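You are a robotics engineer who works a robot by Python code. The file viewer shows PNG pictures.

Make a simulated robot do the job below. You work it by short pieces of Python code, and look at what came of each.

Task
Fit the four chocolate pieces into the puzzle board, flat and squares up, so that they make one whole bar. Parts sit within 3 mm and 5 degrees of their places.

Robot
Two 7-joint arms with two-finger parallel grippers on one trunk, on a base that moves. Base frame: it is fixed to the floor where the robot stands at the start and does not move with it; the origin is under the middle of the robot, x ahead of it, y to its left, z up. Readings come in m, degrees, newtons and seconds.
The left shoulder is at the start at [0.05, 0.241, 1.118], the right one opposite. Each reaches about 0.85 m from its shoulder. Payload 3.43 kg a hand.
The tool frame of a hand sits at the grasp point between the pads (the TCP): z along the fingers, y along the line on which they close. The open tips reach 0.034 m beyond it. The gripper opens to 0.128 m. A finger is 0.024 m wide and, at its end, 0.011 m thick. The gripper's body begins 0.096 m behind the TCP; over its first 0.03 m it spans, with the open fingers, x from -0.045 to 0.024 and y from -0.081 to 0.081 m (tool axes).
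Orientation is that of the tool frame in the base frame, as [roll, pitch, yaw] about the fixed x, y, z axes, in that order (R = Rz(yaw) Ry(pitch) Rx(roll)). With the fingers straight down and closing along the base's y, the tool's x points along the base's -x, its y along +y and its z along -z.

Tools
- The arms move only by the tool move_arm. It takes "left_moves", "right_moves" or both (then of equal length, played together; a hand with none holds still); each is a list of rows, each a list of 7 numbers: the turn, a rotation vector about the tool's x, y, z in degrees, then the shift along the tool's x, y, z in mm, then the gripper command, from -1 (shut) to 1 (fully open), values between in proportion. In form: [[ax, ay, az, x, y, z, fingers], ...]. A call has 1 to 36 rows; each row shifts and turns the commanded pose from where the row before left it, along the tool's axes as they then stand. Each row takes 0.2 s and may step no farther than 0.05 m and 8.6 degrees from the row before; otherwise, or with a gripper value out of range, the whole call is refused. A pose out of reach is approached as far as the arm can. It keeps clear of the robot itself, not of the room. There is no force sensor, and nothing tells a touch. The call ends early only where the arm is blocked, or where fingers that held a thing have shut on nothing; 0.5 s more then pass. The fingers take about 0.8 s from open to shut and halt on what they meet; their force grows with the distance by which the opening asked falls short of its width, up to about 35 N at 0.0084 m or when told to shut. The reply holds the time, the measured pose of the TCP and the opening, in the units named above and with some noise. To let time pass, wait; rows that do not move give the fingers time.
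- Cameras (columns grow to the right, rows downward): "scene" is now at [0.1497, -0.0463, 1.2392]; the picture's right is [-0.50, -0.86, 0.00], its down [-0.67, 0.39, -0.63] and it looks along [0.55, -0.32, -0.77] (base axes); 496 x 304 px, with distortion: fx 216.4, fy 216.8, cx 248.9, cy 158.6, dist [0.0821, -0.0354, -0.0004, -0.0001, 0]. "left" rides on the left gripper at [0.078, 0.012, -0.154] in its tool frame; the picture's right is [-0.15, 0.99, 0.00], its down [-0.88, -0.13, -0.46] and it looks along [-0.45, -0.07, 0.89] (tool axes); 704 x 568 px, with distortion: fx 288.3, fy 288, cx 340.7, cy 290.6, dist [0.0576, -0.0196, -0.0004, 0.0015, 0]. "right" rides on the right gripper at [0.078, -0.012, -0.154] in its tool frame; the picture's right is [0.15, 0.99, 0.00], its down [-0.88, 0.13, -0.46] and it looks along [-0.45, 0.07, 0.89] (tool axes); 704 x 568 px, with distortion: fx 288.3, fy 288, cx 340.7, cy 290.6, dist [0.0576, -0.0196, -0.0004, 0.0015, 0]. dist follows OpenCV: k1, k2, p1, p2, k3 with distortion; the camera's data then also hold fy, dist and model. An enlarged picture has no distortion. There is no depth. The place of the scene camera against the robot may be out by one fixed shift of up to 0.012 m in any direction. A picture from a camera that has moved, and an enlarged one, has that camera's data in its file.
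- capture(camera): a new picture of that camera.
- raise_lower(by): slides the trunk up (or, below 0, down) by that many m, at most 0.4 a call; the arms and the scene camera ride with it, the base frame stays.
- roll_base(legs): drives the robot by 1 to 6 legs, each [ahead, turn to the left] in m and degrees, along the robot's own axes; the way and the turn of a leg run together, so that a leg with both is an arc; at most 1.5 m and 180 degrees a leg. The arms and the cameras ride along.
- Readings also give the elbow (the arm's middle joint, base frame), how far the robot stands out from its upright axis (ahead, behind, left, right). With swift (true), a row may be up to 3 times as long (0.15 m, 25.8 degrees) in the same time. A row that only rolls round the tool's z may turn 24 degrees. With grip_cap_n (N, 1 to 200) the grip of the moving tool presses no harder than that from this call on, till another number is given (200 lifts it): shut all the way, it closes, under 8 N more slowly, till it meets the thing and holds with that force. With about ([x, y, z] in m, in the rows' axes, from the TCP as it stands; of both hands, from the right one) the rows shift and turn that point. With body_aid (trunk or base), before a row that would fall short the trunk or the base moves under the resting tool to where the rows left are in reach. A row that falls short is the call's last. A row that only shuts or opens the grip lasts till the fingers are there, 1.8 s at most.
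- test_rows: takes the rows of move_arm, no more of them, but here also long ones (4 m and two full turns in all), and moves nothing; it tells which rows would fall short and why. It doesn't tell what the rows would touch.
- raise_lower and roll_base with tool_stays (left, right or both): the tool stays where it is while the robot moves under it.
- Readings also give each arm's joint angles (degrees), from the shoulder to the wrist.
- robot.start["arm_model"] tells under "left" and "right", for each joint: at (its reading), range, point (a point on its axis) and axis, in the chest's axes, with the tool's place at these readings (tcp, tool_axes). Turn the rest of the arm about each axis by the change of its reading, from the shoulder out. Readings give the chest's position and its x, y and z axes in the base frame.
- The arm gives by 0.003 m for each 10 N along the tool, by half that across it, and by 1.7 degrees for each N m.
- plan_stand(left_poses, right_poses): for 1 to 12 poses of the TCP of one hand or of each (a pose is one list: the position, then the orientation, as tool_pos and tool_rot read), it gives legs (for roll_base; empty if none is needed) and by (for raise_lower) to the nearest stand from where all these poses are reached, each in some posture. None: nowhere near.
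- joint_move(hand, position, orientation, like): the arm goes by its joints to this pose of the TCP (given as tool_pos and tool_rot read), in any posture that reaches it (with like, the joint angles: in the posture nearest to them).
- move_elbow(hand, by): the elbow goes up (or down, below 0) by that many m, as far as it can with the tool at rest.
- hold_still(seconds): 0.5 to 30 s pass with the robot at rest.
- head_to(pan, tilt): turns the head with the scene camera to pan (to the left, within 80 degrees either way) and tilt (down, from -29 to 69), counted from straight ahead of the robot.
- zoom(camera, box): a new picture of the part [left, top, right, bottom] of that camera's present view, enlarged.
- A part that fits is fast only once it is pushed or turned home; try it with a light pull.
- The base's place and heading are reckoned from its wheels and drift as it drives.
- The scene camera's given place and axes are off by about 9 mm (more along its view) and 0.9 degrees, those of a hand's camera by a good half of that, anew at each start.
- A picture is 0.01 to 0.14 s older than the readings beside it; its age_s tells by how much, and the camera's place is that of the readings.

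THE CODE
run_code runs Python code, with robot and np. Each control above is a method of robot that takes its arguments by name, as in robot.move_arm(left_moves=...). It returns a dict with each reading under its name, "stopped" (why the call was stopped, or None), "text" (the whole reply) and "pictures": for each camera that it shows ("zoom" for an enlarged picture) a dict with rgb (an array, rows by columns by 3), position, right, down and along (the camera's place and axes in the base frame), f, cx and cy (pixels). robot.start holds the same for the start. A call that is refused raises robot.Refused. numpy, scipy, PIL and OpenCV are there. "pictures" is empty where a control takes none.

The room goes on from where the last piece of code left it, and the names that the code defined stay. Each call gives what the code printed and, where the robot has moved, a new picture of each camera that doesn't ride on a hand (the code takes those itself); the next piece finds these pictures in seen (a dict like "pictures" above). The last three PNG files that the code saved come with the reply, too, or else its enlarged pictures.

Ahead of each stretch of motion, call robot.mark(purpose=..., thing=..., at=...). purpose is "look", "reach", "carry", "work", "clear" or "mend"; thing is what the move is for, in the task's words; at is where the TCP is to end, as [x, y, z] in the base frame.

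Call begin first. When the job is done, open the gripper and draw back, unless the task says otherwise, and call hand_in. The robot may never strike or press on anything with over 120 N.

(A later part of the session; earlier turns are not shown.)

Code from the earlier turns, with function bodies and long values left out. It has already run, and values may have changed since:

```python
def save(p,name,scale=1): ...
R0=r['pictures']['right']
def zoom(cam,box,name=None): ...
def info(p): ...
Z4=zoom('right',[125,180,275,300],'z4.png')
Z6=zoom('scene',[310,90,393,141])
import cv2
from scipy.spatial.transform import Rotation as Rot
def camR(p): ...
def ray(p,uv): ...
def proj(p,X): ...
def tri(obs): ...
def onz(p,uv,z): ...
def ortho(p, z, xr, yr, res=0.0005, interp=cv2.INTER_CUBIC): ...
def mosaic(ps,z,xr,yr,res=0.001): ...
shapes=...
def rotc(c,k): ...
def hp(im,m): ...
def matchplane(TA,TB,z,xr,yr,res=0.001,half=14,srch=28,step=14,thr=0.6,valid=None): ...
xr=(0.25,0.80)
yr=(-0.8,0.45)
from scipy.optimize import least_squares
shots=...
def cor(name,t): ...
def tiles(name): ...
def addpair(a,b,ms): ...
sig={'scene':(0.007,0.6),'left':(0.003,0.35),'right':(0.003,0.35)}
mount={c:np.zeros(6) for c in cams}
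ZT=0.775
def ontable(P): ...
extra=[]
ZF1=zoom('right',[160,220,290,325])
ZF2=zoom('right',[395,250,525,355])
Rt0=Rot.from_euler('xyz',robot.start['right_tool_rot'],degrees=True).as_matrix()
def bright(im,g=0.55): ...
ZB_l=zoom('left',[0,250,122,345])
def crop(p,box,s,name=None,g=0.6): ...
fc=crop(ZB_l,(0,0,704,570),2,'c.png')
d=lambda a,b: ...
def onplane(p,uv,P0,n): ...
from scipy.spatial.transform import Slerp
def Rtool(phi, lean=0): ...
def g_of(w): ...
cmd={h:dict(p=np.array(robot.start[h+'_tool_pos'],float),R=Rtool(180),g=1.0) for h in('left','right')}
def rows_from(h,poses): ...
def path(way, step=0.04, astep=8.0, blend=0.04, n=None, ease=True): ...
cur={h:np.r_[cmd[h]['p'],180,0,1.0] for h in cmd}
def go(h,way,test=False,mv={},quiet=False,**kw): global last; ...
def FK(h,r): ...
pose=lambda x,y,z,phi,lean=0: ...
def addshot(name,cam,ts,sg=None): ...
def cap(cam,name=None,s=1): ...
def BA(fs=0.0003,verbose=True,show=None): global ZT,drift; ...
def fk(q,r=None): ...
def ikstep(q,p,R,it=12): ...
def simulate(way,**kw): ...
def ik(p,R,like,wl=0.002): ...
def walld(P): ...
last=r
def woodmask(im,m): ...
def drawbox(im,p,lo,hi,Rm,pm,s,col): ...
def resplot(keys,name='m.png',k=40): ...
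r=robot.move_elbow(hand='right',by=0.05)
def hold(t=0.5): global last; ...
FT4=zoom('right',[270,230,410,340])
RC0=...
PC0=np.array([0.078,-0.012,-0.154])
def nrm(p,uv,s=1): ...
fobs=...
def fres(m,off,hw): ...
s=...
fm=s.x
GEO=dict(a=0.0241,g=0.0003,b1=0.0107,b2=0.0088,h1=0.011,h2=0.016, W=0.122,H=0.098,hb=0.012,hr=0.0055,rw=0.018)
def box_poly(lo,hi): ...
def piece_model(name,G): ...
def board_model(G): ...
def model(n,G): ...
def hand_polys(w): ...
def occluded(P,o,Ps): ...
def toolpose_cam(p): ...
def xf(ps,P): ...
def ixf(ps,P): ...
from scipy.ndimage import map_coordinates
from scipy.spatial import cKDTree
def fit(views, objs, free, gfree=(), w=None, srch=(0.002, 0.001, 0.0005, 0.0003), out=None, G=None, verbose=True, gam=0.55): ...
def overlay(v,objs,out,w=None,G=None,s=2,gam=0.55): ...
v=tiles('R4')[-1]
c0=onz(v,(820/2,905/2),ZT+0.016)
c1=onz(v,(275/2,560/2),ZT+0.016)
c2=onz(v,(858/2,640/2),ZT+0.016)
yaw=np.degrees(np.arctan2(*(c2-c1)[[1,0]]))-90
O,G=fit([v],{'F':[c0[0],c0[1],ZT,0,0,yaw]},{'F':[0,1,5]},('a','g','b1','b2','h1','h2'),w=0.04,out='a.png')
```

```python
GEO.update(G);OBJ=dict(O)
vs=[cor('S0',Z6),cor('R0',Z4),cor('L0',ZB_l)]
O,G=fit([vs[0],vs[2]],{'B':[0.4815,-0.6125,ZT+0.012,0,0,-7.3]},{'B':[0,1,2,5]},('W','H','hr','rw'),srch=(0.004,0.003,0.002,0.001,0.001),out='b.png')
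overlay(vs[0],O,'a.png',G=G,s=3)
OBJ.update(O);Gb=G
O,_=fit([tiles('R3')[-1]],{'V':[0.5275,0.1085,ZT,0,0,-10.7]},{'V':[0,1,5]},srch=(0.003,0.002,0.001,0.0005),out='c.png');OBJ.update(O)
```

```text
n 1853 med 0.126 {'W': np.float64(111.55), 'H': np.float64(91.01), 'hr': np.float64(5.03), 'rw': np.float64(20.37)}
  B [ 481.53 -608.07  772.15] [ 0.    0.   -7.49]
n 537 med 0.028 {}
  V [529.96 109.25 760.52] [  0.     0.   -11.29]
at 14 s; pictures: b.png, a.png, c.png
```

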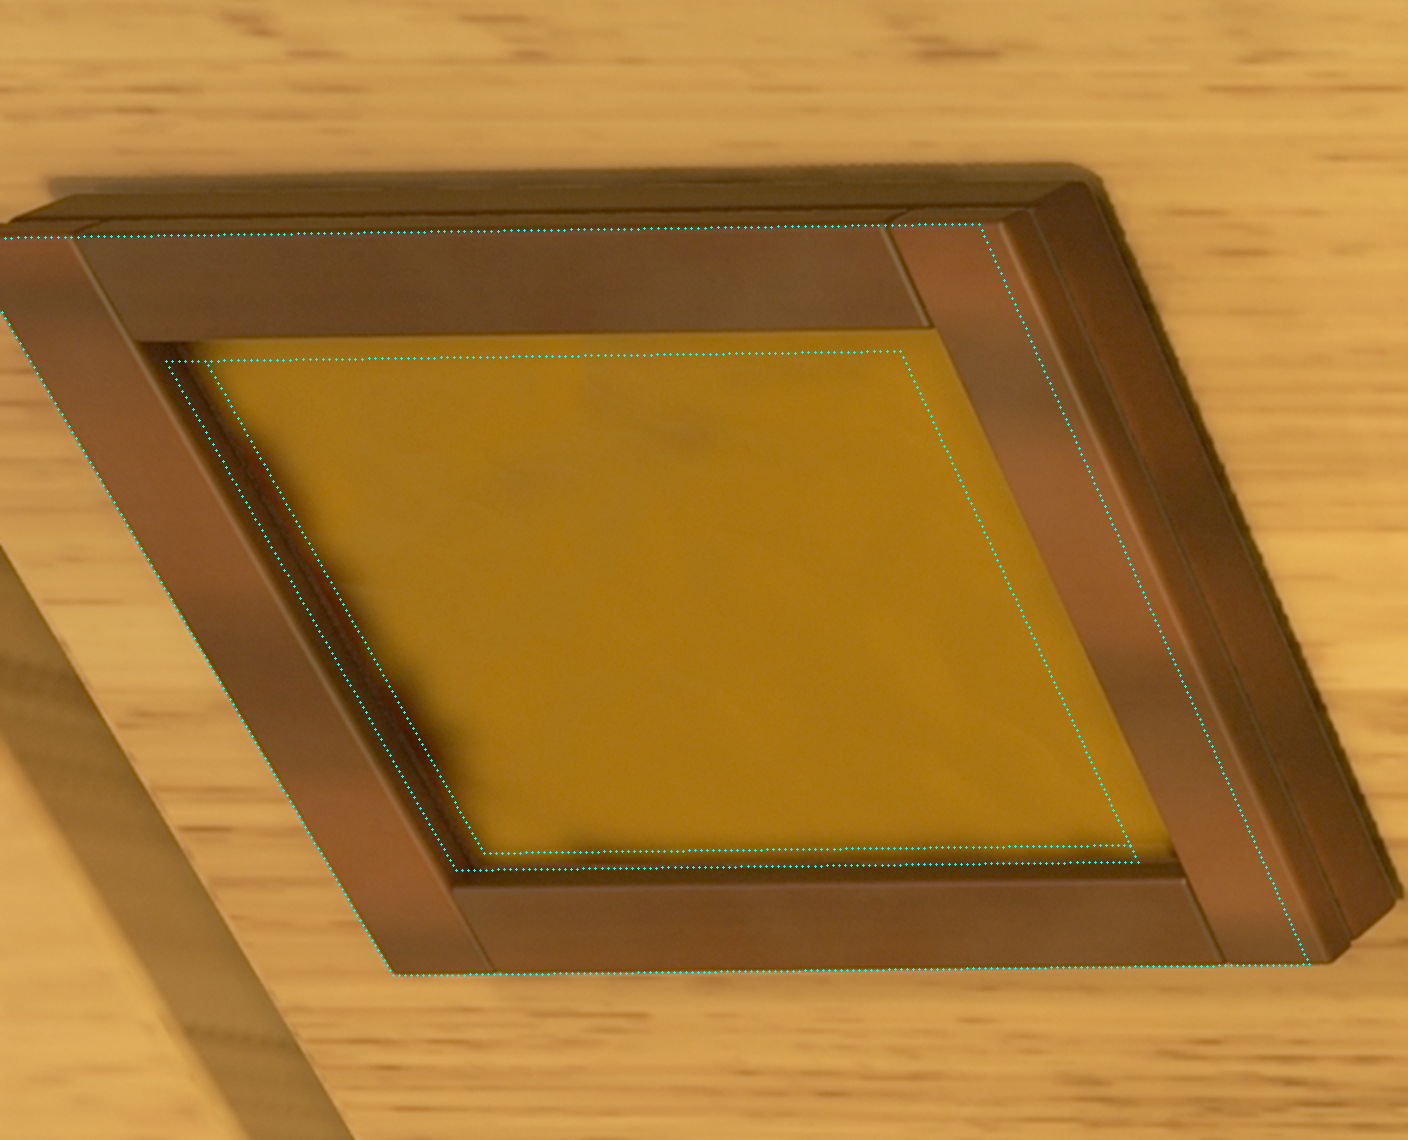

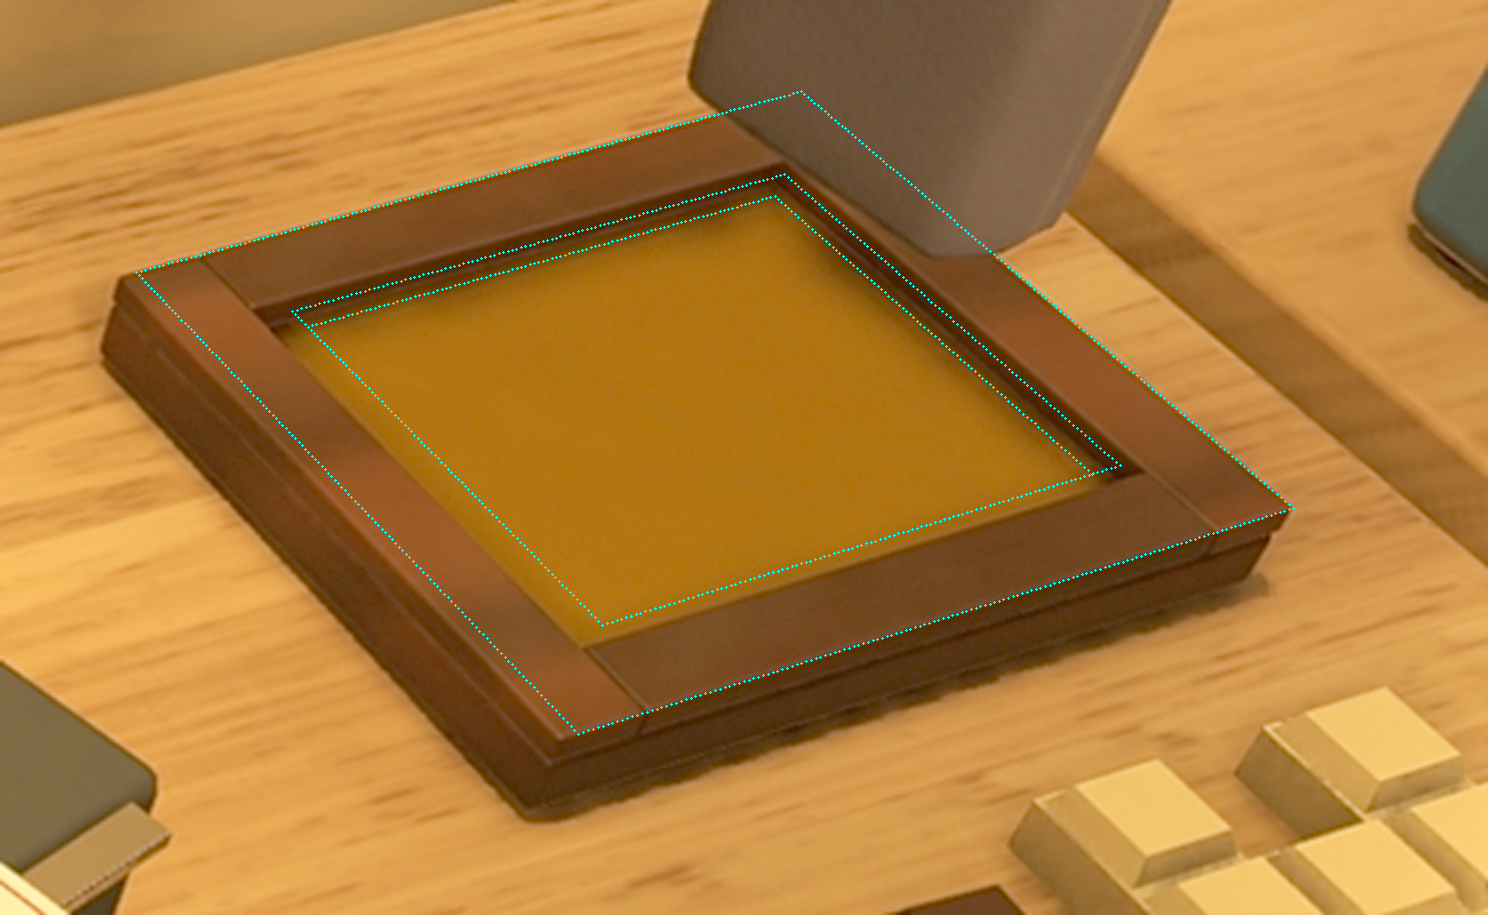

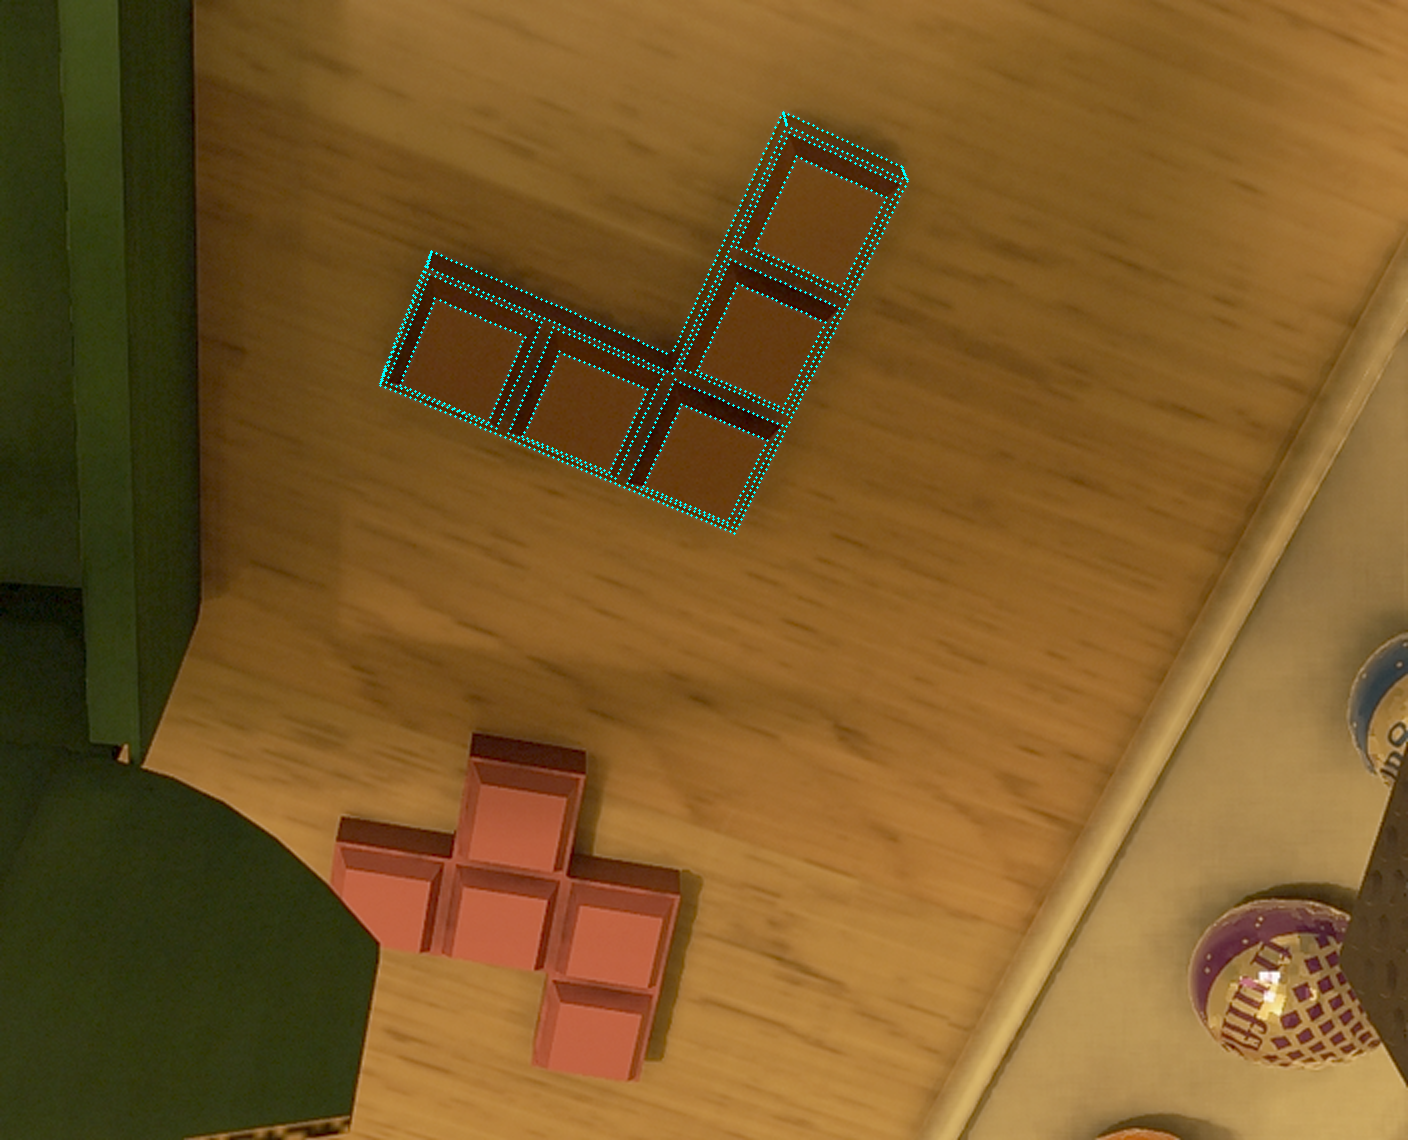

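```python
C=vs[2];cs=np.array([onz(C,fc(*uv),ZT+0.0167) for uv in((930,327),(133,341),(452,886),(1186,878))]);c=cs.mean(0);print(cs,c)
GEO.update(hr=0.005,rw=0.017)
O,G=fit([vs[0],vs[2]],{'B':[c[0],c[1],ZT+0.0117,0,0,-7.5]},{'B':[0,1,2,5]},('W','H','hr','rw'),srch=(0.0015,0.001,0.001,0.0005),out='b.png')
OBJ.update(O);print(O['B'][2]-ZT)
# heights along the outer vertical corner edges
def vert(p,top,others,ztop):
    P=onz(p,top,ztop);r=[]
    for uv in others:
        o,d=ray(p,uv);t=((P-o)[:2]@d[:2])/(d[:2]@d[:2]);r.append((ztop-(o+t*d)[2])*1000)
    return r
print(vert(C,fc(1331,961),[fc(1351,941),fc(1398,901)],ZT+0.0167),vert(C,fc(1003,223),[fc(1030,209),fc(1082,181)],ZT+0.0167),vert(C,fc(452,886),[fc(475,868)],ZT+0.0167))
```

```text
[[ 0.4406 -0.5402  0.7772]
 [ 0.4253 -0.6601  0.7772]
 [ 0.5221 -0.6717  0.7772]
 [ 0.538  -0.5525  0.7772]] [ 0.4815 -0.6061  0.7772]
n 2356 med 0.075 {'W': np.float64(121.65), 'H': np.float64(97.61), 'hr': np.float64(5.0), 'rw': np.float64(17.07)}
  B [ 481.58 -605.79  772.5 ] [ 0.    0.   -7.48]
0.011981621754673655
[np.float64(5.316750494200551), np.float64(17.050264328259846)] [np.float64(5.264058657973081), np.float64(15.80287935801772)] [np.float64(4.635952955206357)]
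at 14 s; pictures: b.png
```

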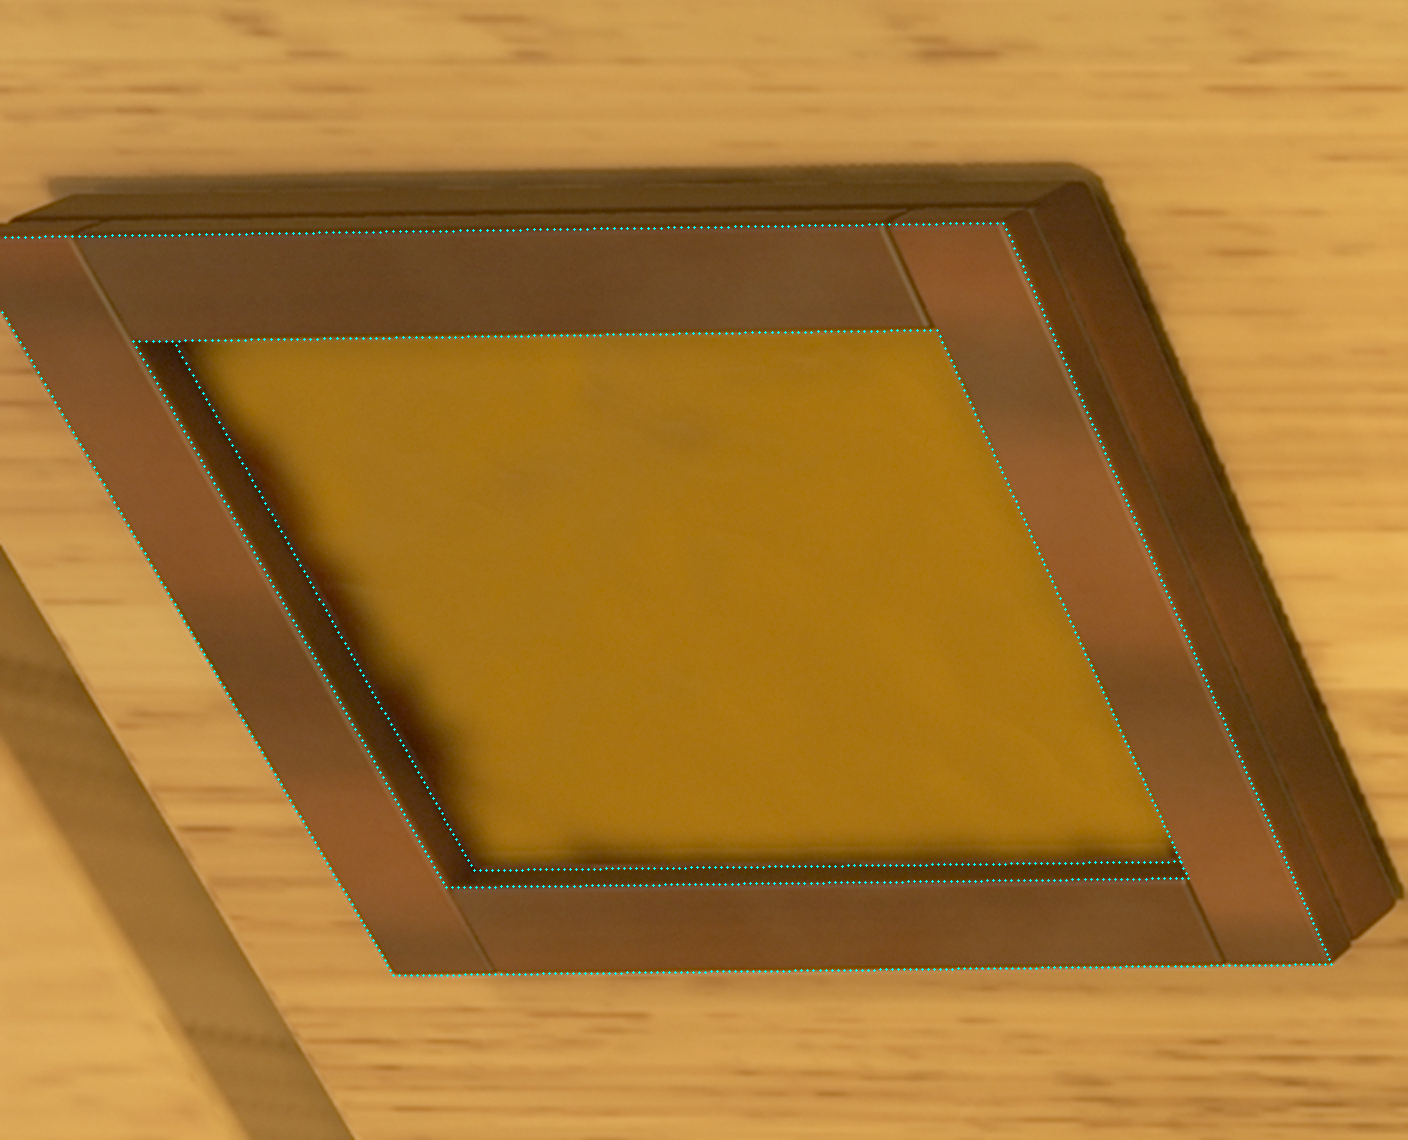

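```python
GEO.update(G)
def fine(pn,Rn,way,n=None,step=0.02,g=None,mv={},extra_rows=[],test=False):
    # from the seen tool pose (pn,Rn) through way=[(p,R),...]
    global last
    h='right';g=cmd[h]['g'] if g is None else g
    Rn=Rn if isinstance(Rn,Rot) else Rot.from_matrix(Rn)
    P=np.array([pn]+[w[0] for w in way]);Rs=Rot.concatenate([Rn]+[w[1] for w in way])
    s=np.r_[0,np.cumsum(np.linalg.norm(np.diff(P,axis=0),axis=1)+1e-6)]
    n=n or max(1,int(np.ceil(s[-1]/step*1.5)))
    t=np.arange(1,n+1)/n;u=np.clip((3*t*t-2*t**3)*s[-1],0,s[-1]);sl=Slerp(s,Rs)
    poses=[(np.array([np.interp(x,s,P[:,k]) for k in range(3)]),sl(x),g) for x in u]
    cmd[h].update(p=np.array(pn),R=Rn);rows=rows_from(h,poses)+extra_rows
    if test: print(robot.test_rows(right_moves=rows)['text']);return
    before=np.array(last['right_tool_pos'])
    r=robot.move_arm(right_moves=rows,**mv);last=r
    setcur(poses[-1][0],poses[-1][1],rows[-1][6])
    print(len(rows),'rows t',r['time'],'stopped',r['stopped'],'asked',(P[-1]-P[0])*1000,'read',(np.array(r['right_tool_pos'])-before)*1000,'pos',r['right_tool_pos'],r['right_tool_rot'],'w',r['right_gripper_width'],'elbow',r['right_elbow'])
    return r
def setcur(p,R,g):
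    cmd['right'].update(p=np.array(p),R=R,g=g);x=R.apply([1,0,0]);phi=np.degrees(np.arctan2(x[1],x[0]));phi+=360*np.round((cur['right'][3]-phi)/360)
    cur['right']=np.r_[p,phi,-np.degrees(np.arcsin(x[2])),g]
def view(box,cam='right'):
    t=zoom(cam,box);m=mount[cam];R=camR(t);q=dict(t);q['position']=t['position']+R@m[:3];q['right'],q['down'],q['along']=(R@Rot.from_rotvec(m[3:]).as_matrix()).T;q['raw']=t;return q
def grasp_pose(ps,local,dphi,lean):
    Rp=Rot.from_euler('xyz',ps[3:],degrees=True);R=Rp*Rtool(dphi,lean);return xf(ps,np.array(local))-R.apply([0,0,0.034]),R
print(-np.degrees(np.arcsin(Rtool(180,4).apply([1,0,0])[2])))
v=tiles('R4')[-1]
O,_=fit([v],{'F':OBJ['F']},{'F':range(6)},w=0.04,srch=(0.0005,0.0003))
pn,Rn=toolpose_cam(v);pg,Rg=grasp_pose(OBJ['F'],[0.0025,0,0.0055],180,4)
robot.mark(purpose='reach',thing='pink chocolate piece',at=[float(x) for x in pg])
fine(pn,Rn,[(pg+[0,0,0.022],Rg),(pg,Rg)],n=6)
v=view([235,160,405,300]);pn,Rn=toolpose_cam(v)
O,_=fit([v],{'F':OBJ['F']},{'F':range(6)},w=0.04,srch=(0.003,0.002,0.001,0.0005,0.0003),out='a.png')
print('tip in piece',ixf(O['F'],pn+Rn[:,2]*0.034)*1000)
cap('scene','s.png',2);cap('right','r.png');
```

```text
4.0
n 939 med 0.012 {}
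  F [659.59 116.04 760.57] [ 0.17 -0.07  2.09]
6 rows t 15.7 stopped None asked [ 11.5929  -0.5522 -53.5801] read [  9.1  -2.5 -52.4] pos [0.659, 0.1145, 0.8002] [-179.9, 4.2, -177.9] w 0.0399 elbow [0.5383, -0.1259, 1.1892]
n 886 med 0.013 {}
  F [660.04 116.05 759.55] [ 0.06 -0.07  2.15]
tip in piece [ 1.8787 -1.2842  7.3254]
at 16 s; pictures: scene, a.png, s.png, r.png
```

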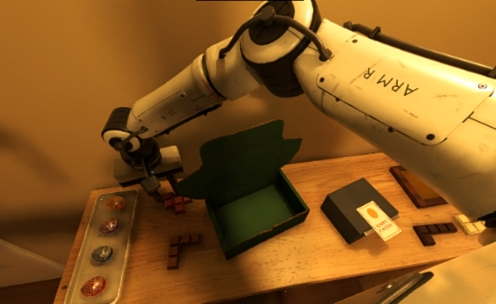

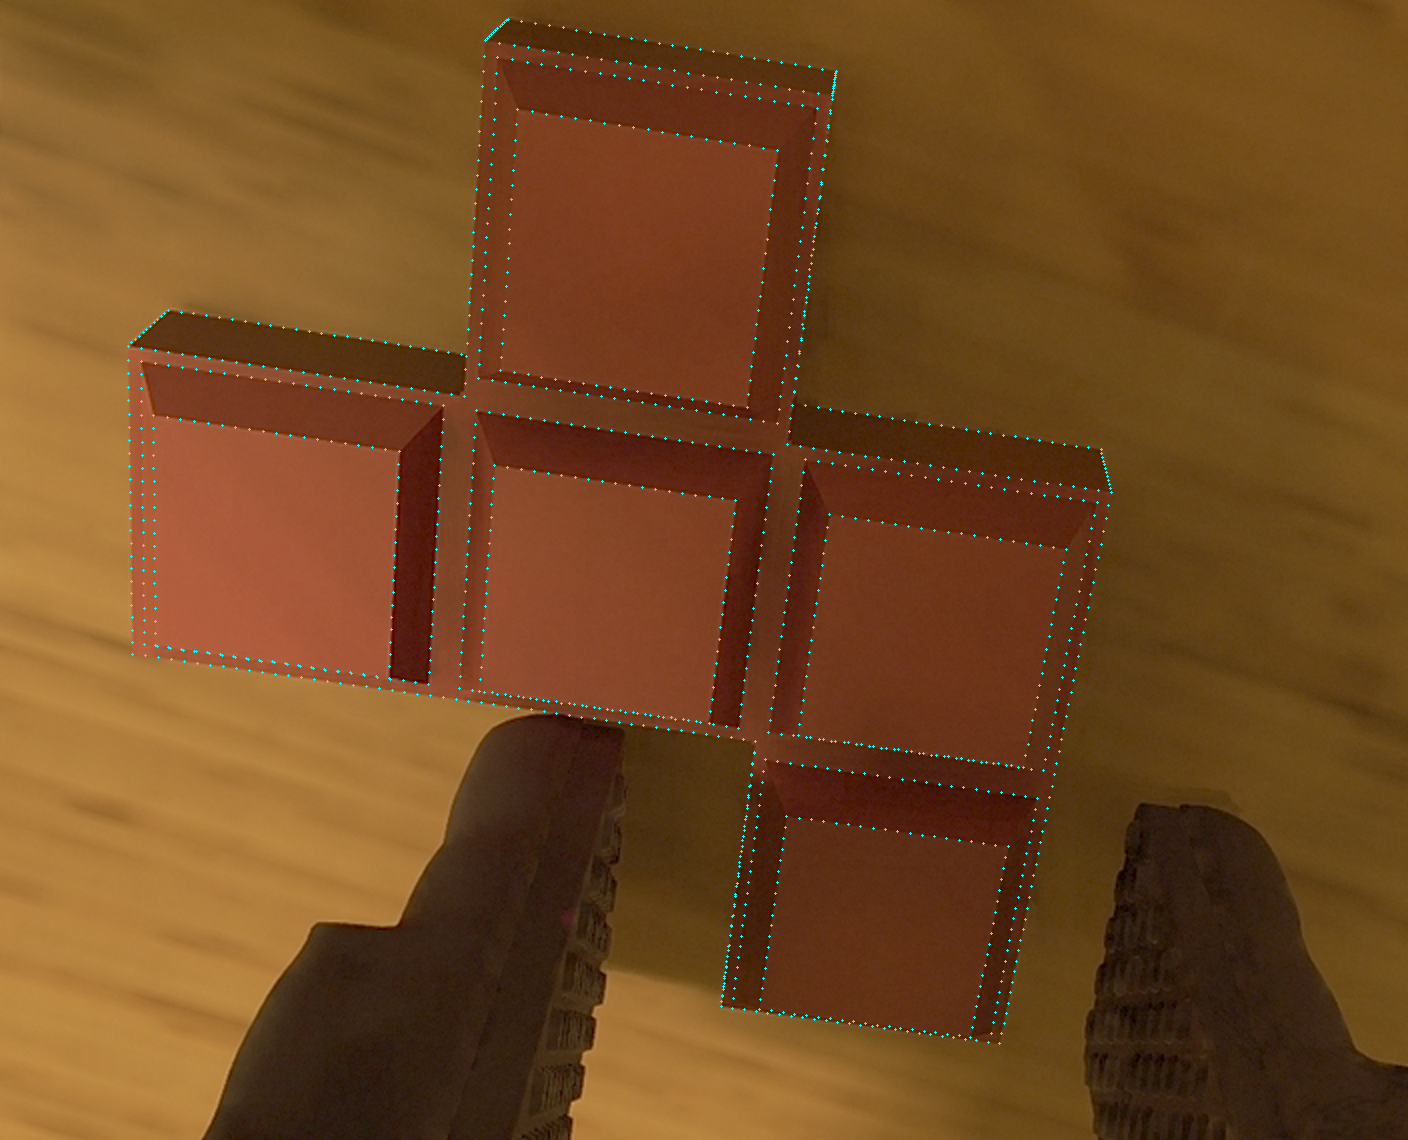

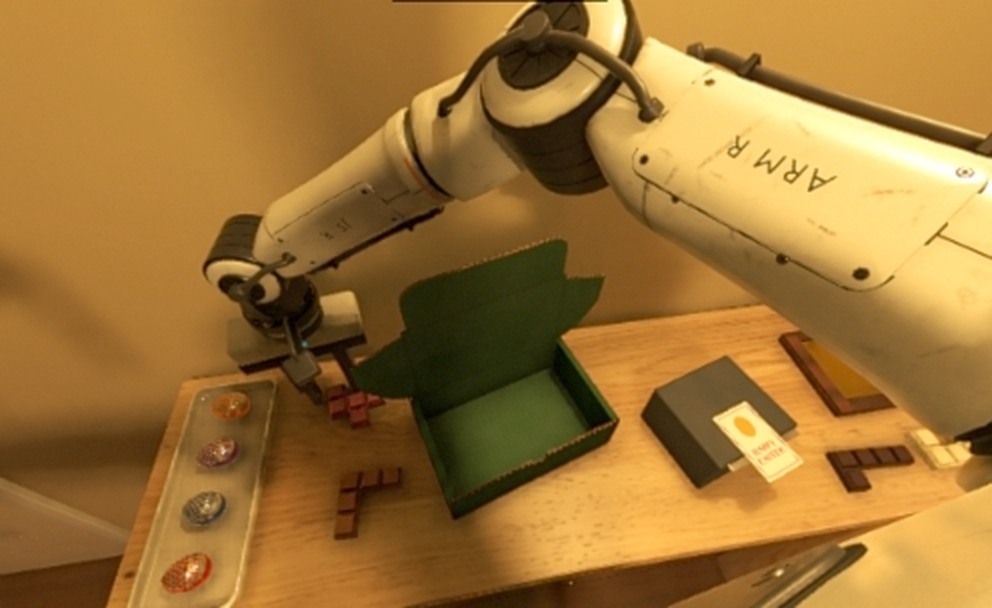

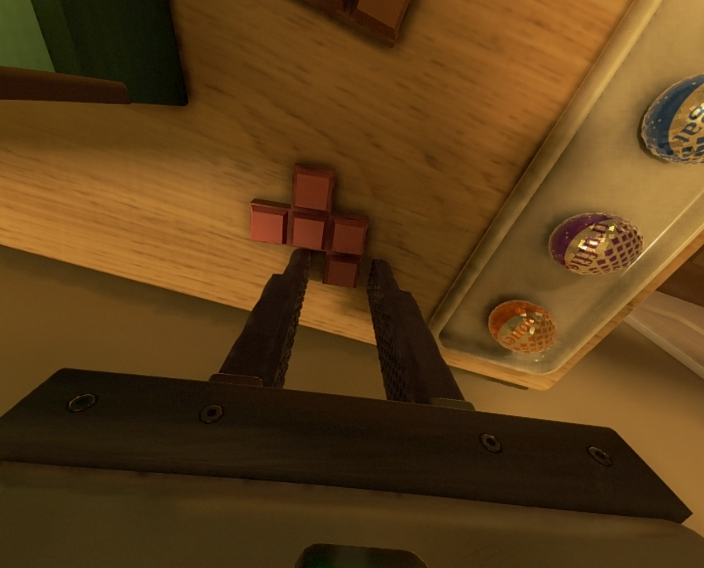

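```python
OBJ.update(O);pg,Rg=grasp_pose(O['F'],[0.0025,0,0.0055],180,4)
robot.mark(purpose='reach',thing='pink chocolate piece',at=[float(x) for x in pg])
fine(pn,Rn,[(pg,Rg)],n=1,extra_rows=[[0,0,0,0,0,0,-1]],mv=dict(grip_cap_n=20))
w=last['right_gripper_width']
v=view([235,160,405,300]);pn,Rn=toolpose_cam(v)
O,_=fit([v],{'F':OBJ['F']},{'F':range(6)},w=w,srch=(0.003,0.002,0.001,0.0005,0.0003),out='a.png')
print('tip in piece',ixf(O['F'],pn+Rn[:,2]*0.034)*1000)
```

```text
2 rows t 17.7 stopped None asked [ 0.6567  1.1734 -1.8176] read [ 1.5  2.3 -1. ] pos [0.6605, 0.1168, 0.7992] [-180.0, 4.0, -178.0] w 0.0226 elbow [0.5379, -0.1176, 1.1894]
n 853 med 0.012 {}
  F [660.29 116.61 760.29] [ 0.17 -0.01  2.1 ]
tip in piece [3.4206 0.0517 4.9608]
at 18 s; pictures: scene, a.png
```

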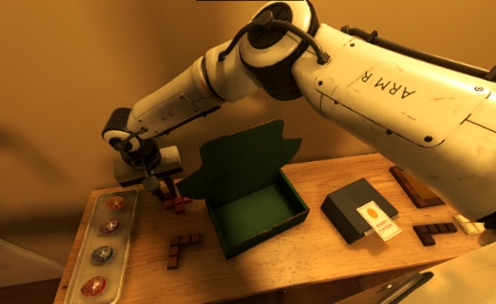

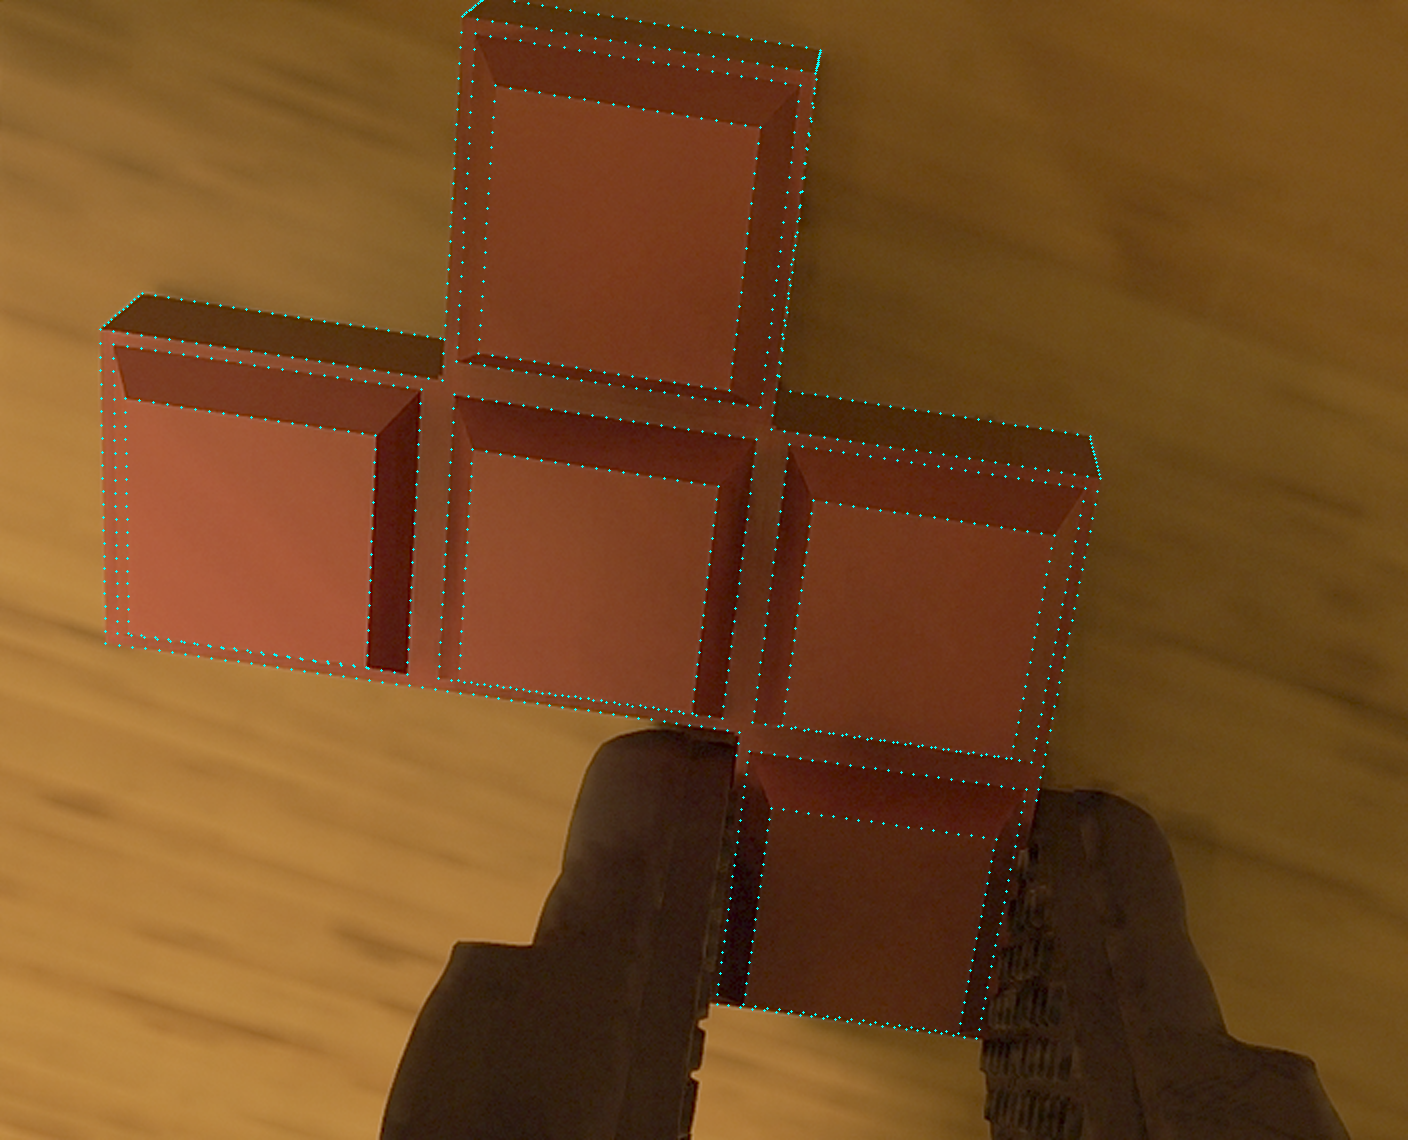

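```python
def pose6(p,R): return np.r_[p,(R if isinstance(R,Rot) else Rot.from_matrix(R)).as_euler('xyz',degrees=True)]
def R6(ps): return Rot.from_euler('xyz',ps[3:],degrees=True)
def comp(a,b): return pose6(xf(a,np.array(b[:3],float)),R6(a)*R6(b))
def inv6(a): return pose6(-R6(a).inv().apply(a[:3]),R6(a).inv())
a=GEO['a']
slot={'F':np.array([1.5*a,-2*a,0,0,0,-90]),'V':np.array([-1.5*a,-2*a,0,0,0,180]),'L':np.array([-1.5*a,2*a,0,0,0,90]),'U':np.array([1.5*a,0,0,0,0,-90])}
for n in slot: print(n,[(int(round(1.5-p[0]/a)),int(round(2-p[1]/a))) for p in xf(slot[n],np.array([[-r*a,-c*a,0] for r,c in shapes[n]]))])
held=comp(inv6(pose6(pn,Rn)),O['F']);print(held)
T=comp(comp(OBJ['B'],slot['F']),inv6(held));print(T)
setcur(pn,Rtool(182,4),-1)
wayF=[[0.657,0.122,0.88,182,4,-1],[0.62,0.168,0.95,182,4,-1],[0.495,0.15,0.975,172,4,-1],[0.47,-0.05,0.98,145,4,-1],[0.49,-0.35,0.98,110,4,-1],[T[0],T[1],0.93,82.5,4,-1],[T[0],T[1],T[2]+0.018,82.5,4,-1]]
go('right',wayF,test=True,blend=0.07)
print(tri([(cor('S0',robot.start['pictures']['scene']),(296,129)),(cor('R0',R0),(308,310))]))
```

```text
F [(0, 4), (0, 3), (1, 3), (2, 3), (1, 2)]
V [(3, 4), (3, 3), (3, 2), (2, 4), (1, 4)]
L [(3, 0), (2, 0), (1, 0), (0, 0), (3, 1)]
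U [(0, 2), (2, 2), (0, 1), (1, 1), (2, 1)]
[   0.0037   -0.        0.0387 -179.8821   -3.8929 -179.9966]
[   0.5111   -0.6594    0.8114 -179.8816    3.8929   82.5296]
32 every row is in reach
(array([ 0.4545, -0.3656,  0.8374]), [np.float64(0.0009093337896529769), np.float64(0.000909333789652927)])
at 18 s; pictures: scene
```

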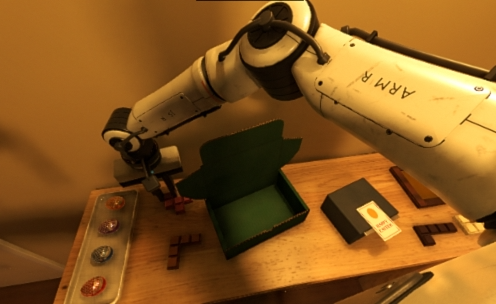

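```python
def check_held(n,box,out='a.png'):
    global held
    v=view(box);pn,Rn=toolpose_cam(v);Tn=pose6(pn,Rn)
    O,_=fit([v],{n:comp(Tn,held)},{n:range(6)},w=last['right_gripper_width'],srch=(0.002,0.001,0.0005,0.0003),out=out)
    h2=comp(inv6(Tn),O[n]);d=comp(inv6(held),h2);print('slip',d[:3]*1000,d[3:]);held=h2;return d
robot.mark(purpose='carry',thing='pink chocolate piece',at=[float(x) for x in T[:3]])
go('right',wayF[:1],step=0.03)
d=check_held('F',[235,150,405,300])
```

```text
5 rows; t 19.2 stopped None pos [0.6554, 0.1213, 0.8818] err mm [-1.6 -0.7  1.8] rot err [0.0997 0.0035 0.007 ] w 0.0226
  joints [99.6, 0.4, -122.5, 68.9, -71.5, 62.9, -108.0] elbow [0.5388, -0.1339, 1.2388] chest [0.1414, 0.015, 1.1991] [0.1387, 0.0178, 11.7]
n 867 med 0.012 {}
  F [654.44 121.86 842.96] [ 0.13 -0.02  2.06]
slip [ 0.0144 -0.0177 -0.0342] [-0.008  -0.0059 -0.0112]
at 19 s; pictures: scene, a.png
```

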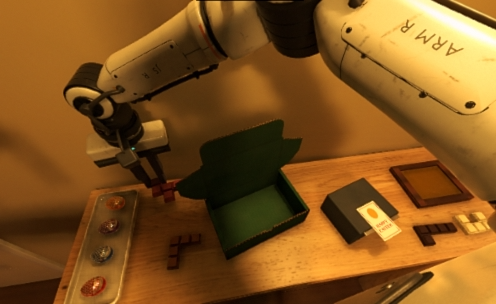

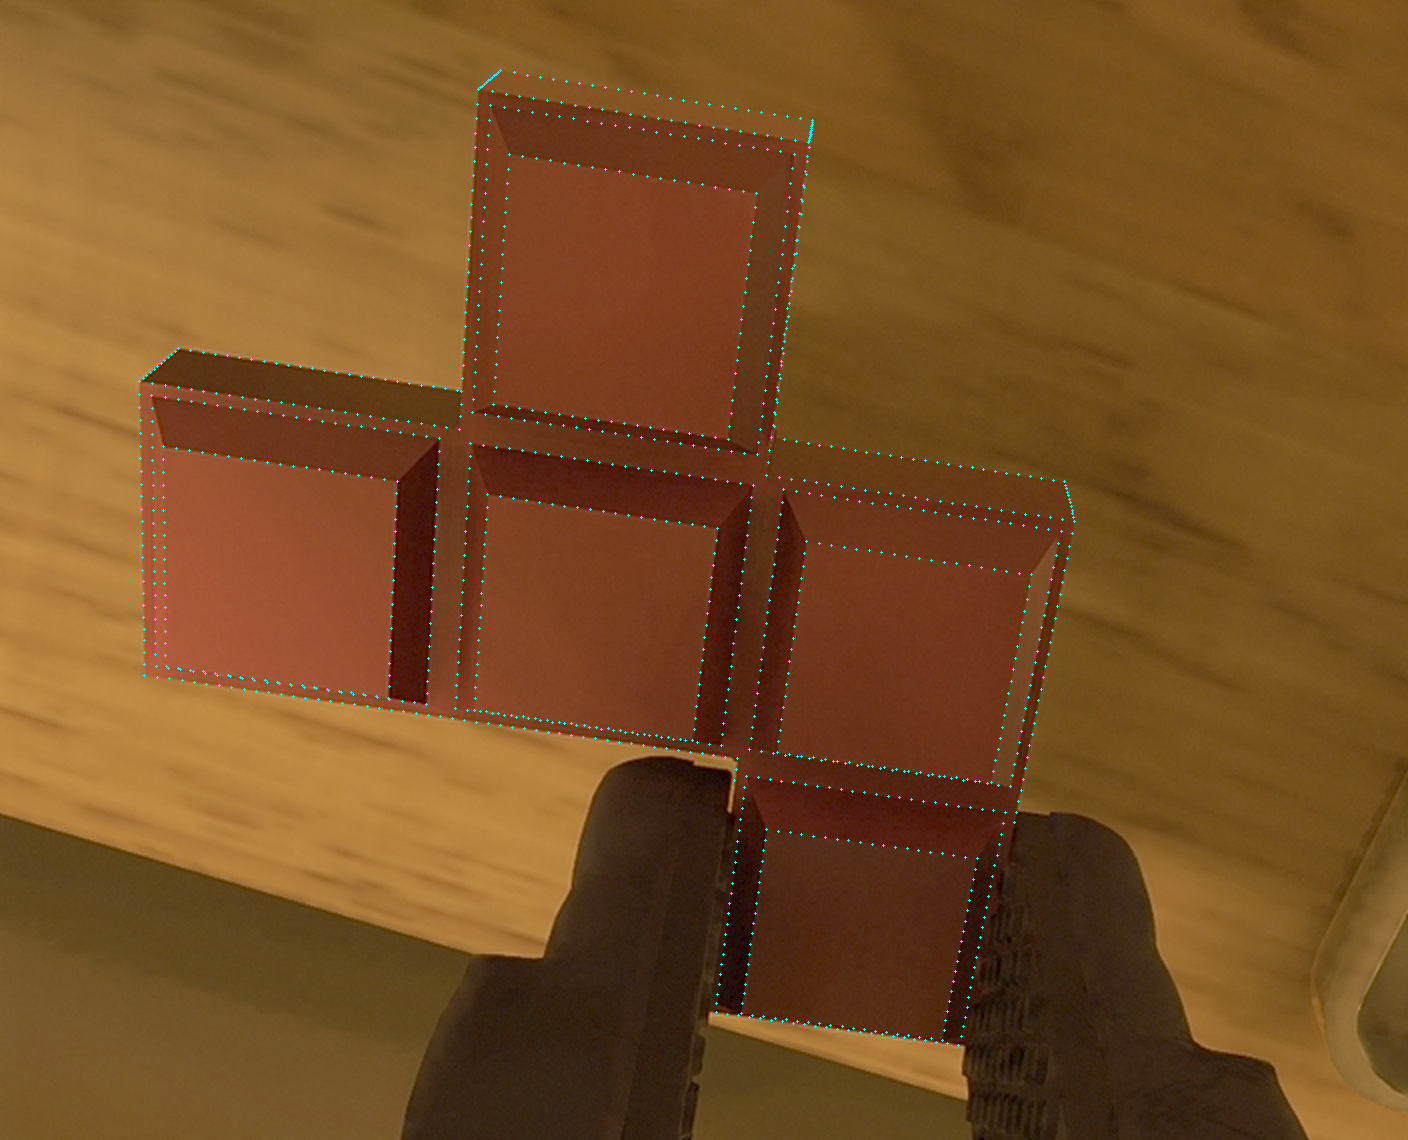

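```python
robot.mark(purpose='carry',thing='pink chocolate piece',at=[float(x) for x in T[:3]])
go('right',wayF[1:],blend=0.07)
hold(0.5)
d=check_held('F',[235,150,405,300],out=None)
cap('right','r.png',1.5)
def bbox(objs,margin=12):
    p=cap('right');m=mount['right'];R=camR(p);q=dict(p);q['position']=p['position']+R@m[:3];q['right'],q['down'],q['along']=(R@Rot.from_rotvec(m[3:]).as_matrix()).T
    uv=np.vstack([proj(q,xf(np.array(objs[n],float),model(n,GEO)[0].reshape(-1,3))) for n in objs])
    return [int(max(0,uv[:,0].min()-margin)),int(max(0,uv[:,1].min()-margin)),int(min(704,uv[:,0].max()+margin)),int(min(420,uv[:,1].max()+margin))]
v=view(bbox({'B':OBJ['B']}));pn,Rn=toolpose_cam(v);Tn=pose6(pn,Rn)
overlay(v,{'B':OBJ['B'],'F':comp(Tn,held)},'a.png',w=0.0226)
```

```text
30 rows; t 26.0 stopped stopped in row 30 (right hand): the held thing left the tool; the commanded pose is now the measured one pos [0.5079, -0.6624, 0.8309] err mm [-3.2334 -2.9784  1.5196] rot err [-0.1982  0.0266 -0.3   ] w 0.0074
  joints [111.8, 103.8, -129.8, 68.3, -92.2, 70.0, -103.0] elbow [0.255, -0.5209, 1.1631] chest [0.1428, 0.0139, 1.1974] [0.1387, 0.0178, 11.7]
hold t 26.6 pos [0.5078, -0.6623, 0.831] err mm [-3.3334 -2.8784  1.6196] rot err [-0.1982  0.0266 -0.3   ] w 0.0 chest [0.1428, 0.0139, 1.1974]
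n 657 med 0.08 {}
  F [ 507.15 -664.46  793.56] [ -1.12  -6.67 -98.32]
slip [ 1.6873 -0.2435  0.5777] [-1.2429 -6.376  -0.5125]
at 27 s; pictures: scene, r.png, a.png
```

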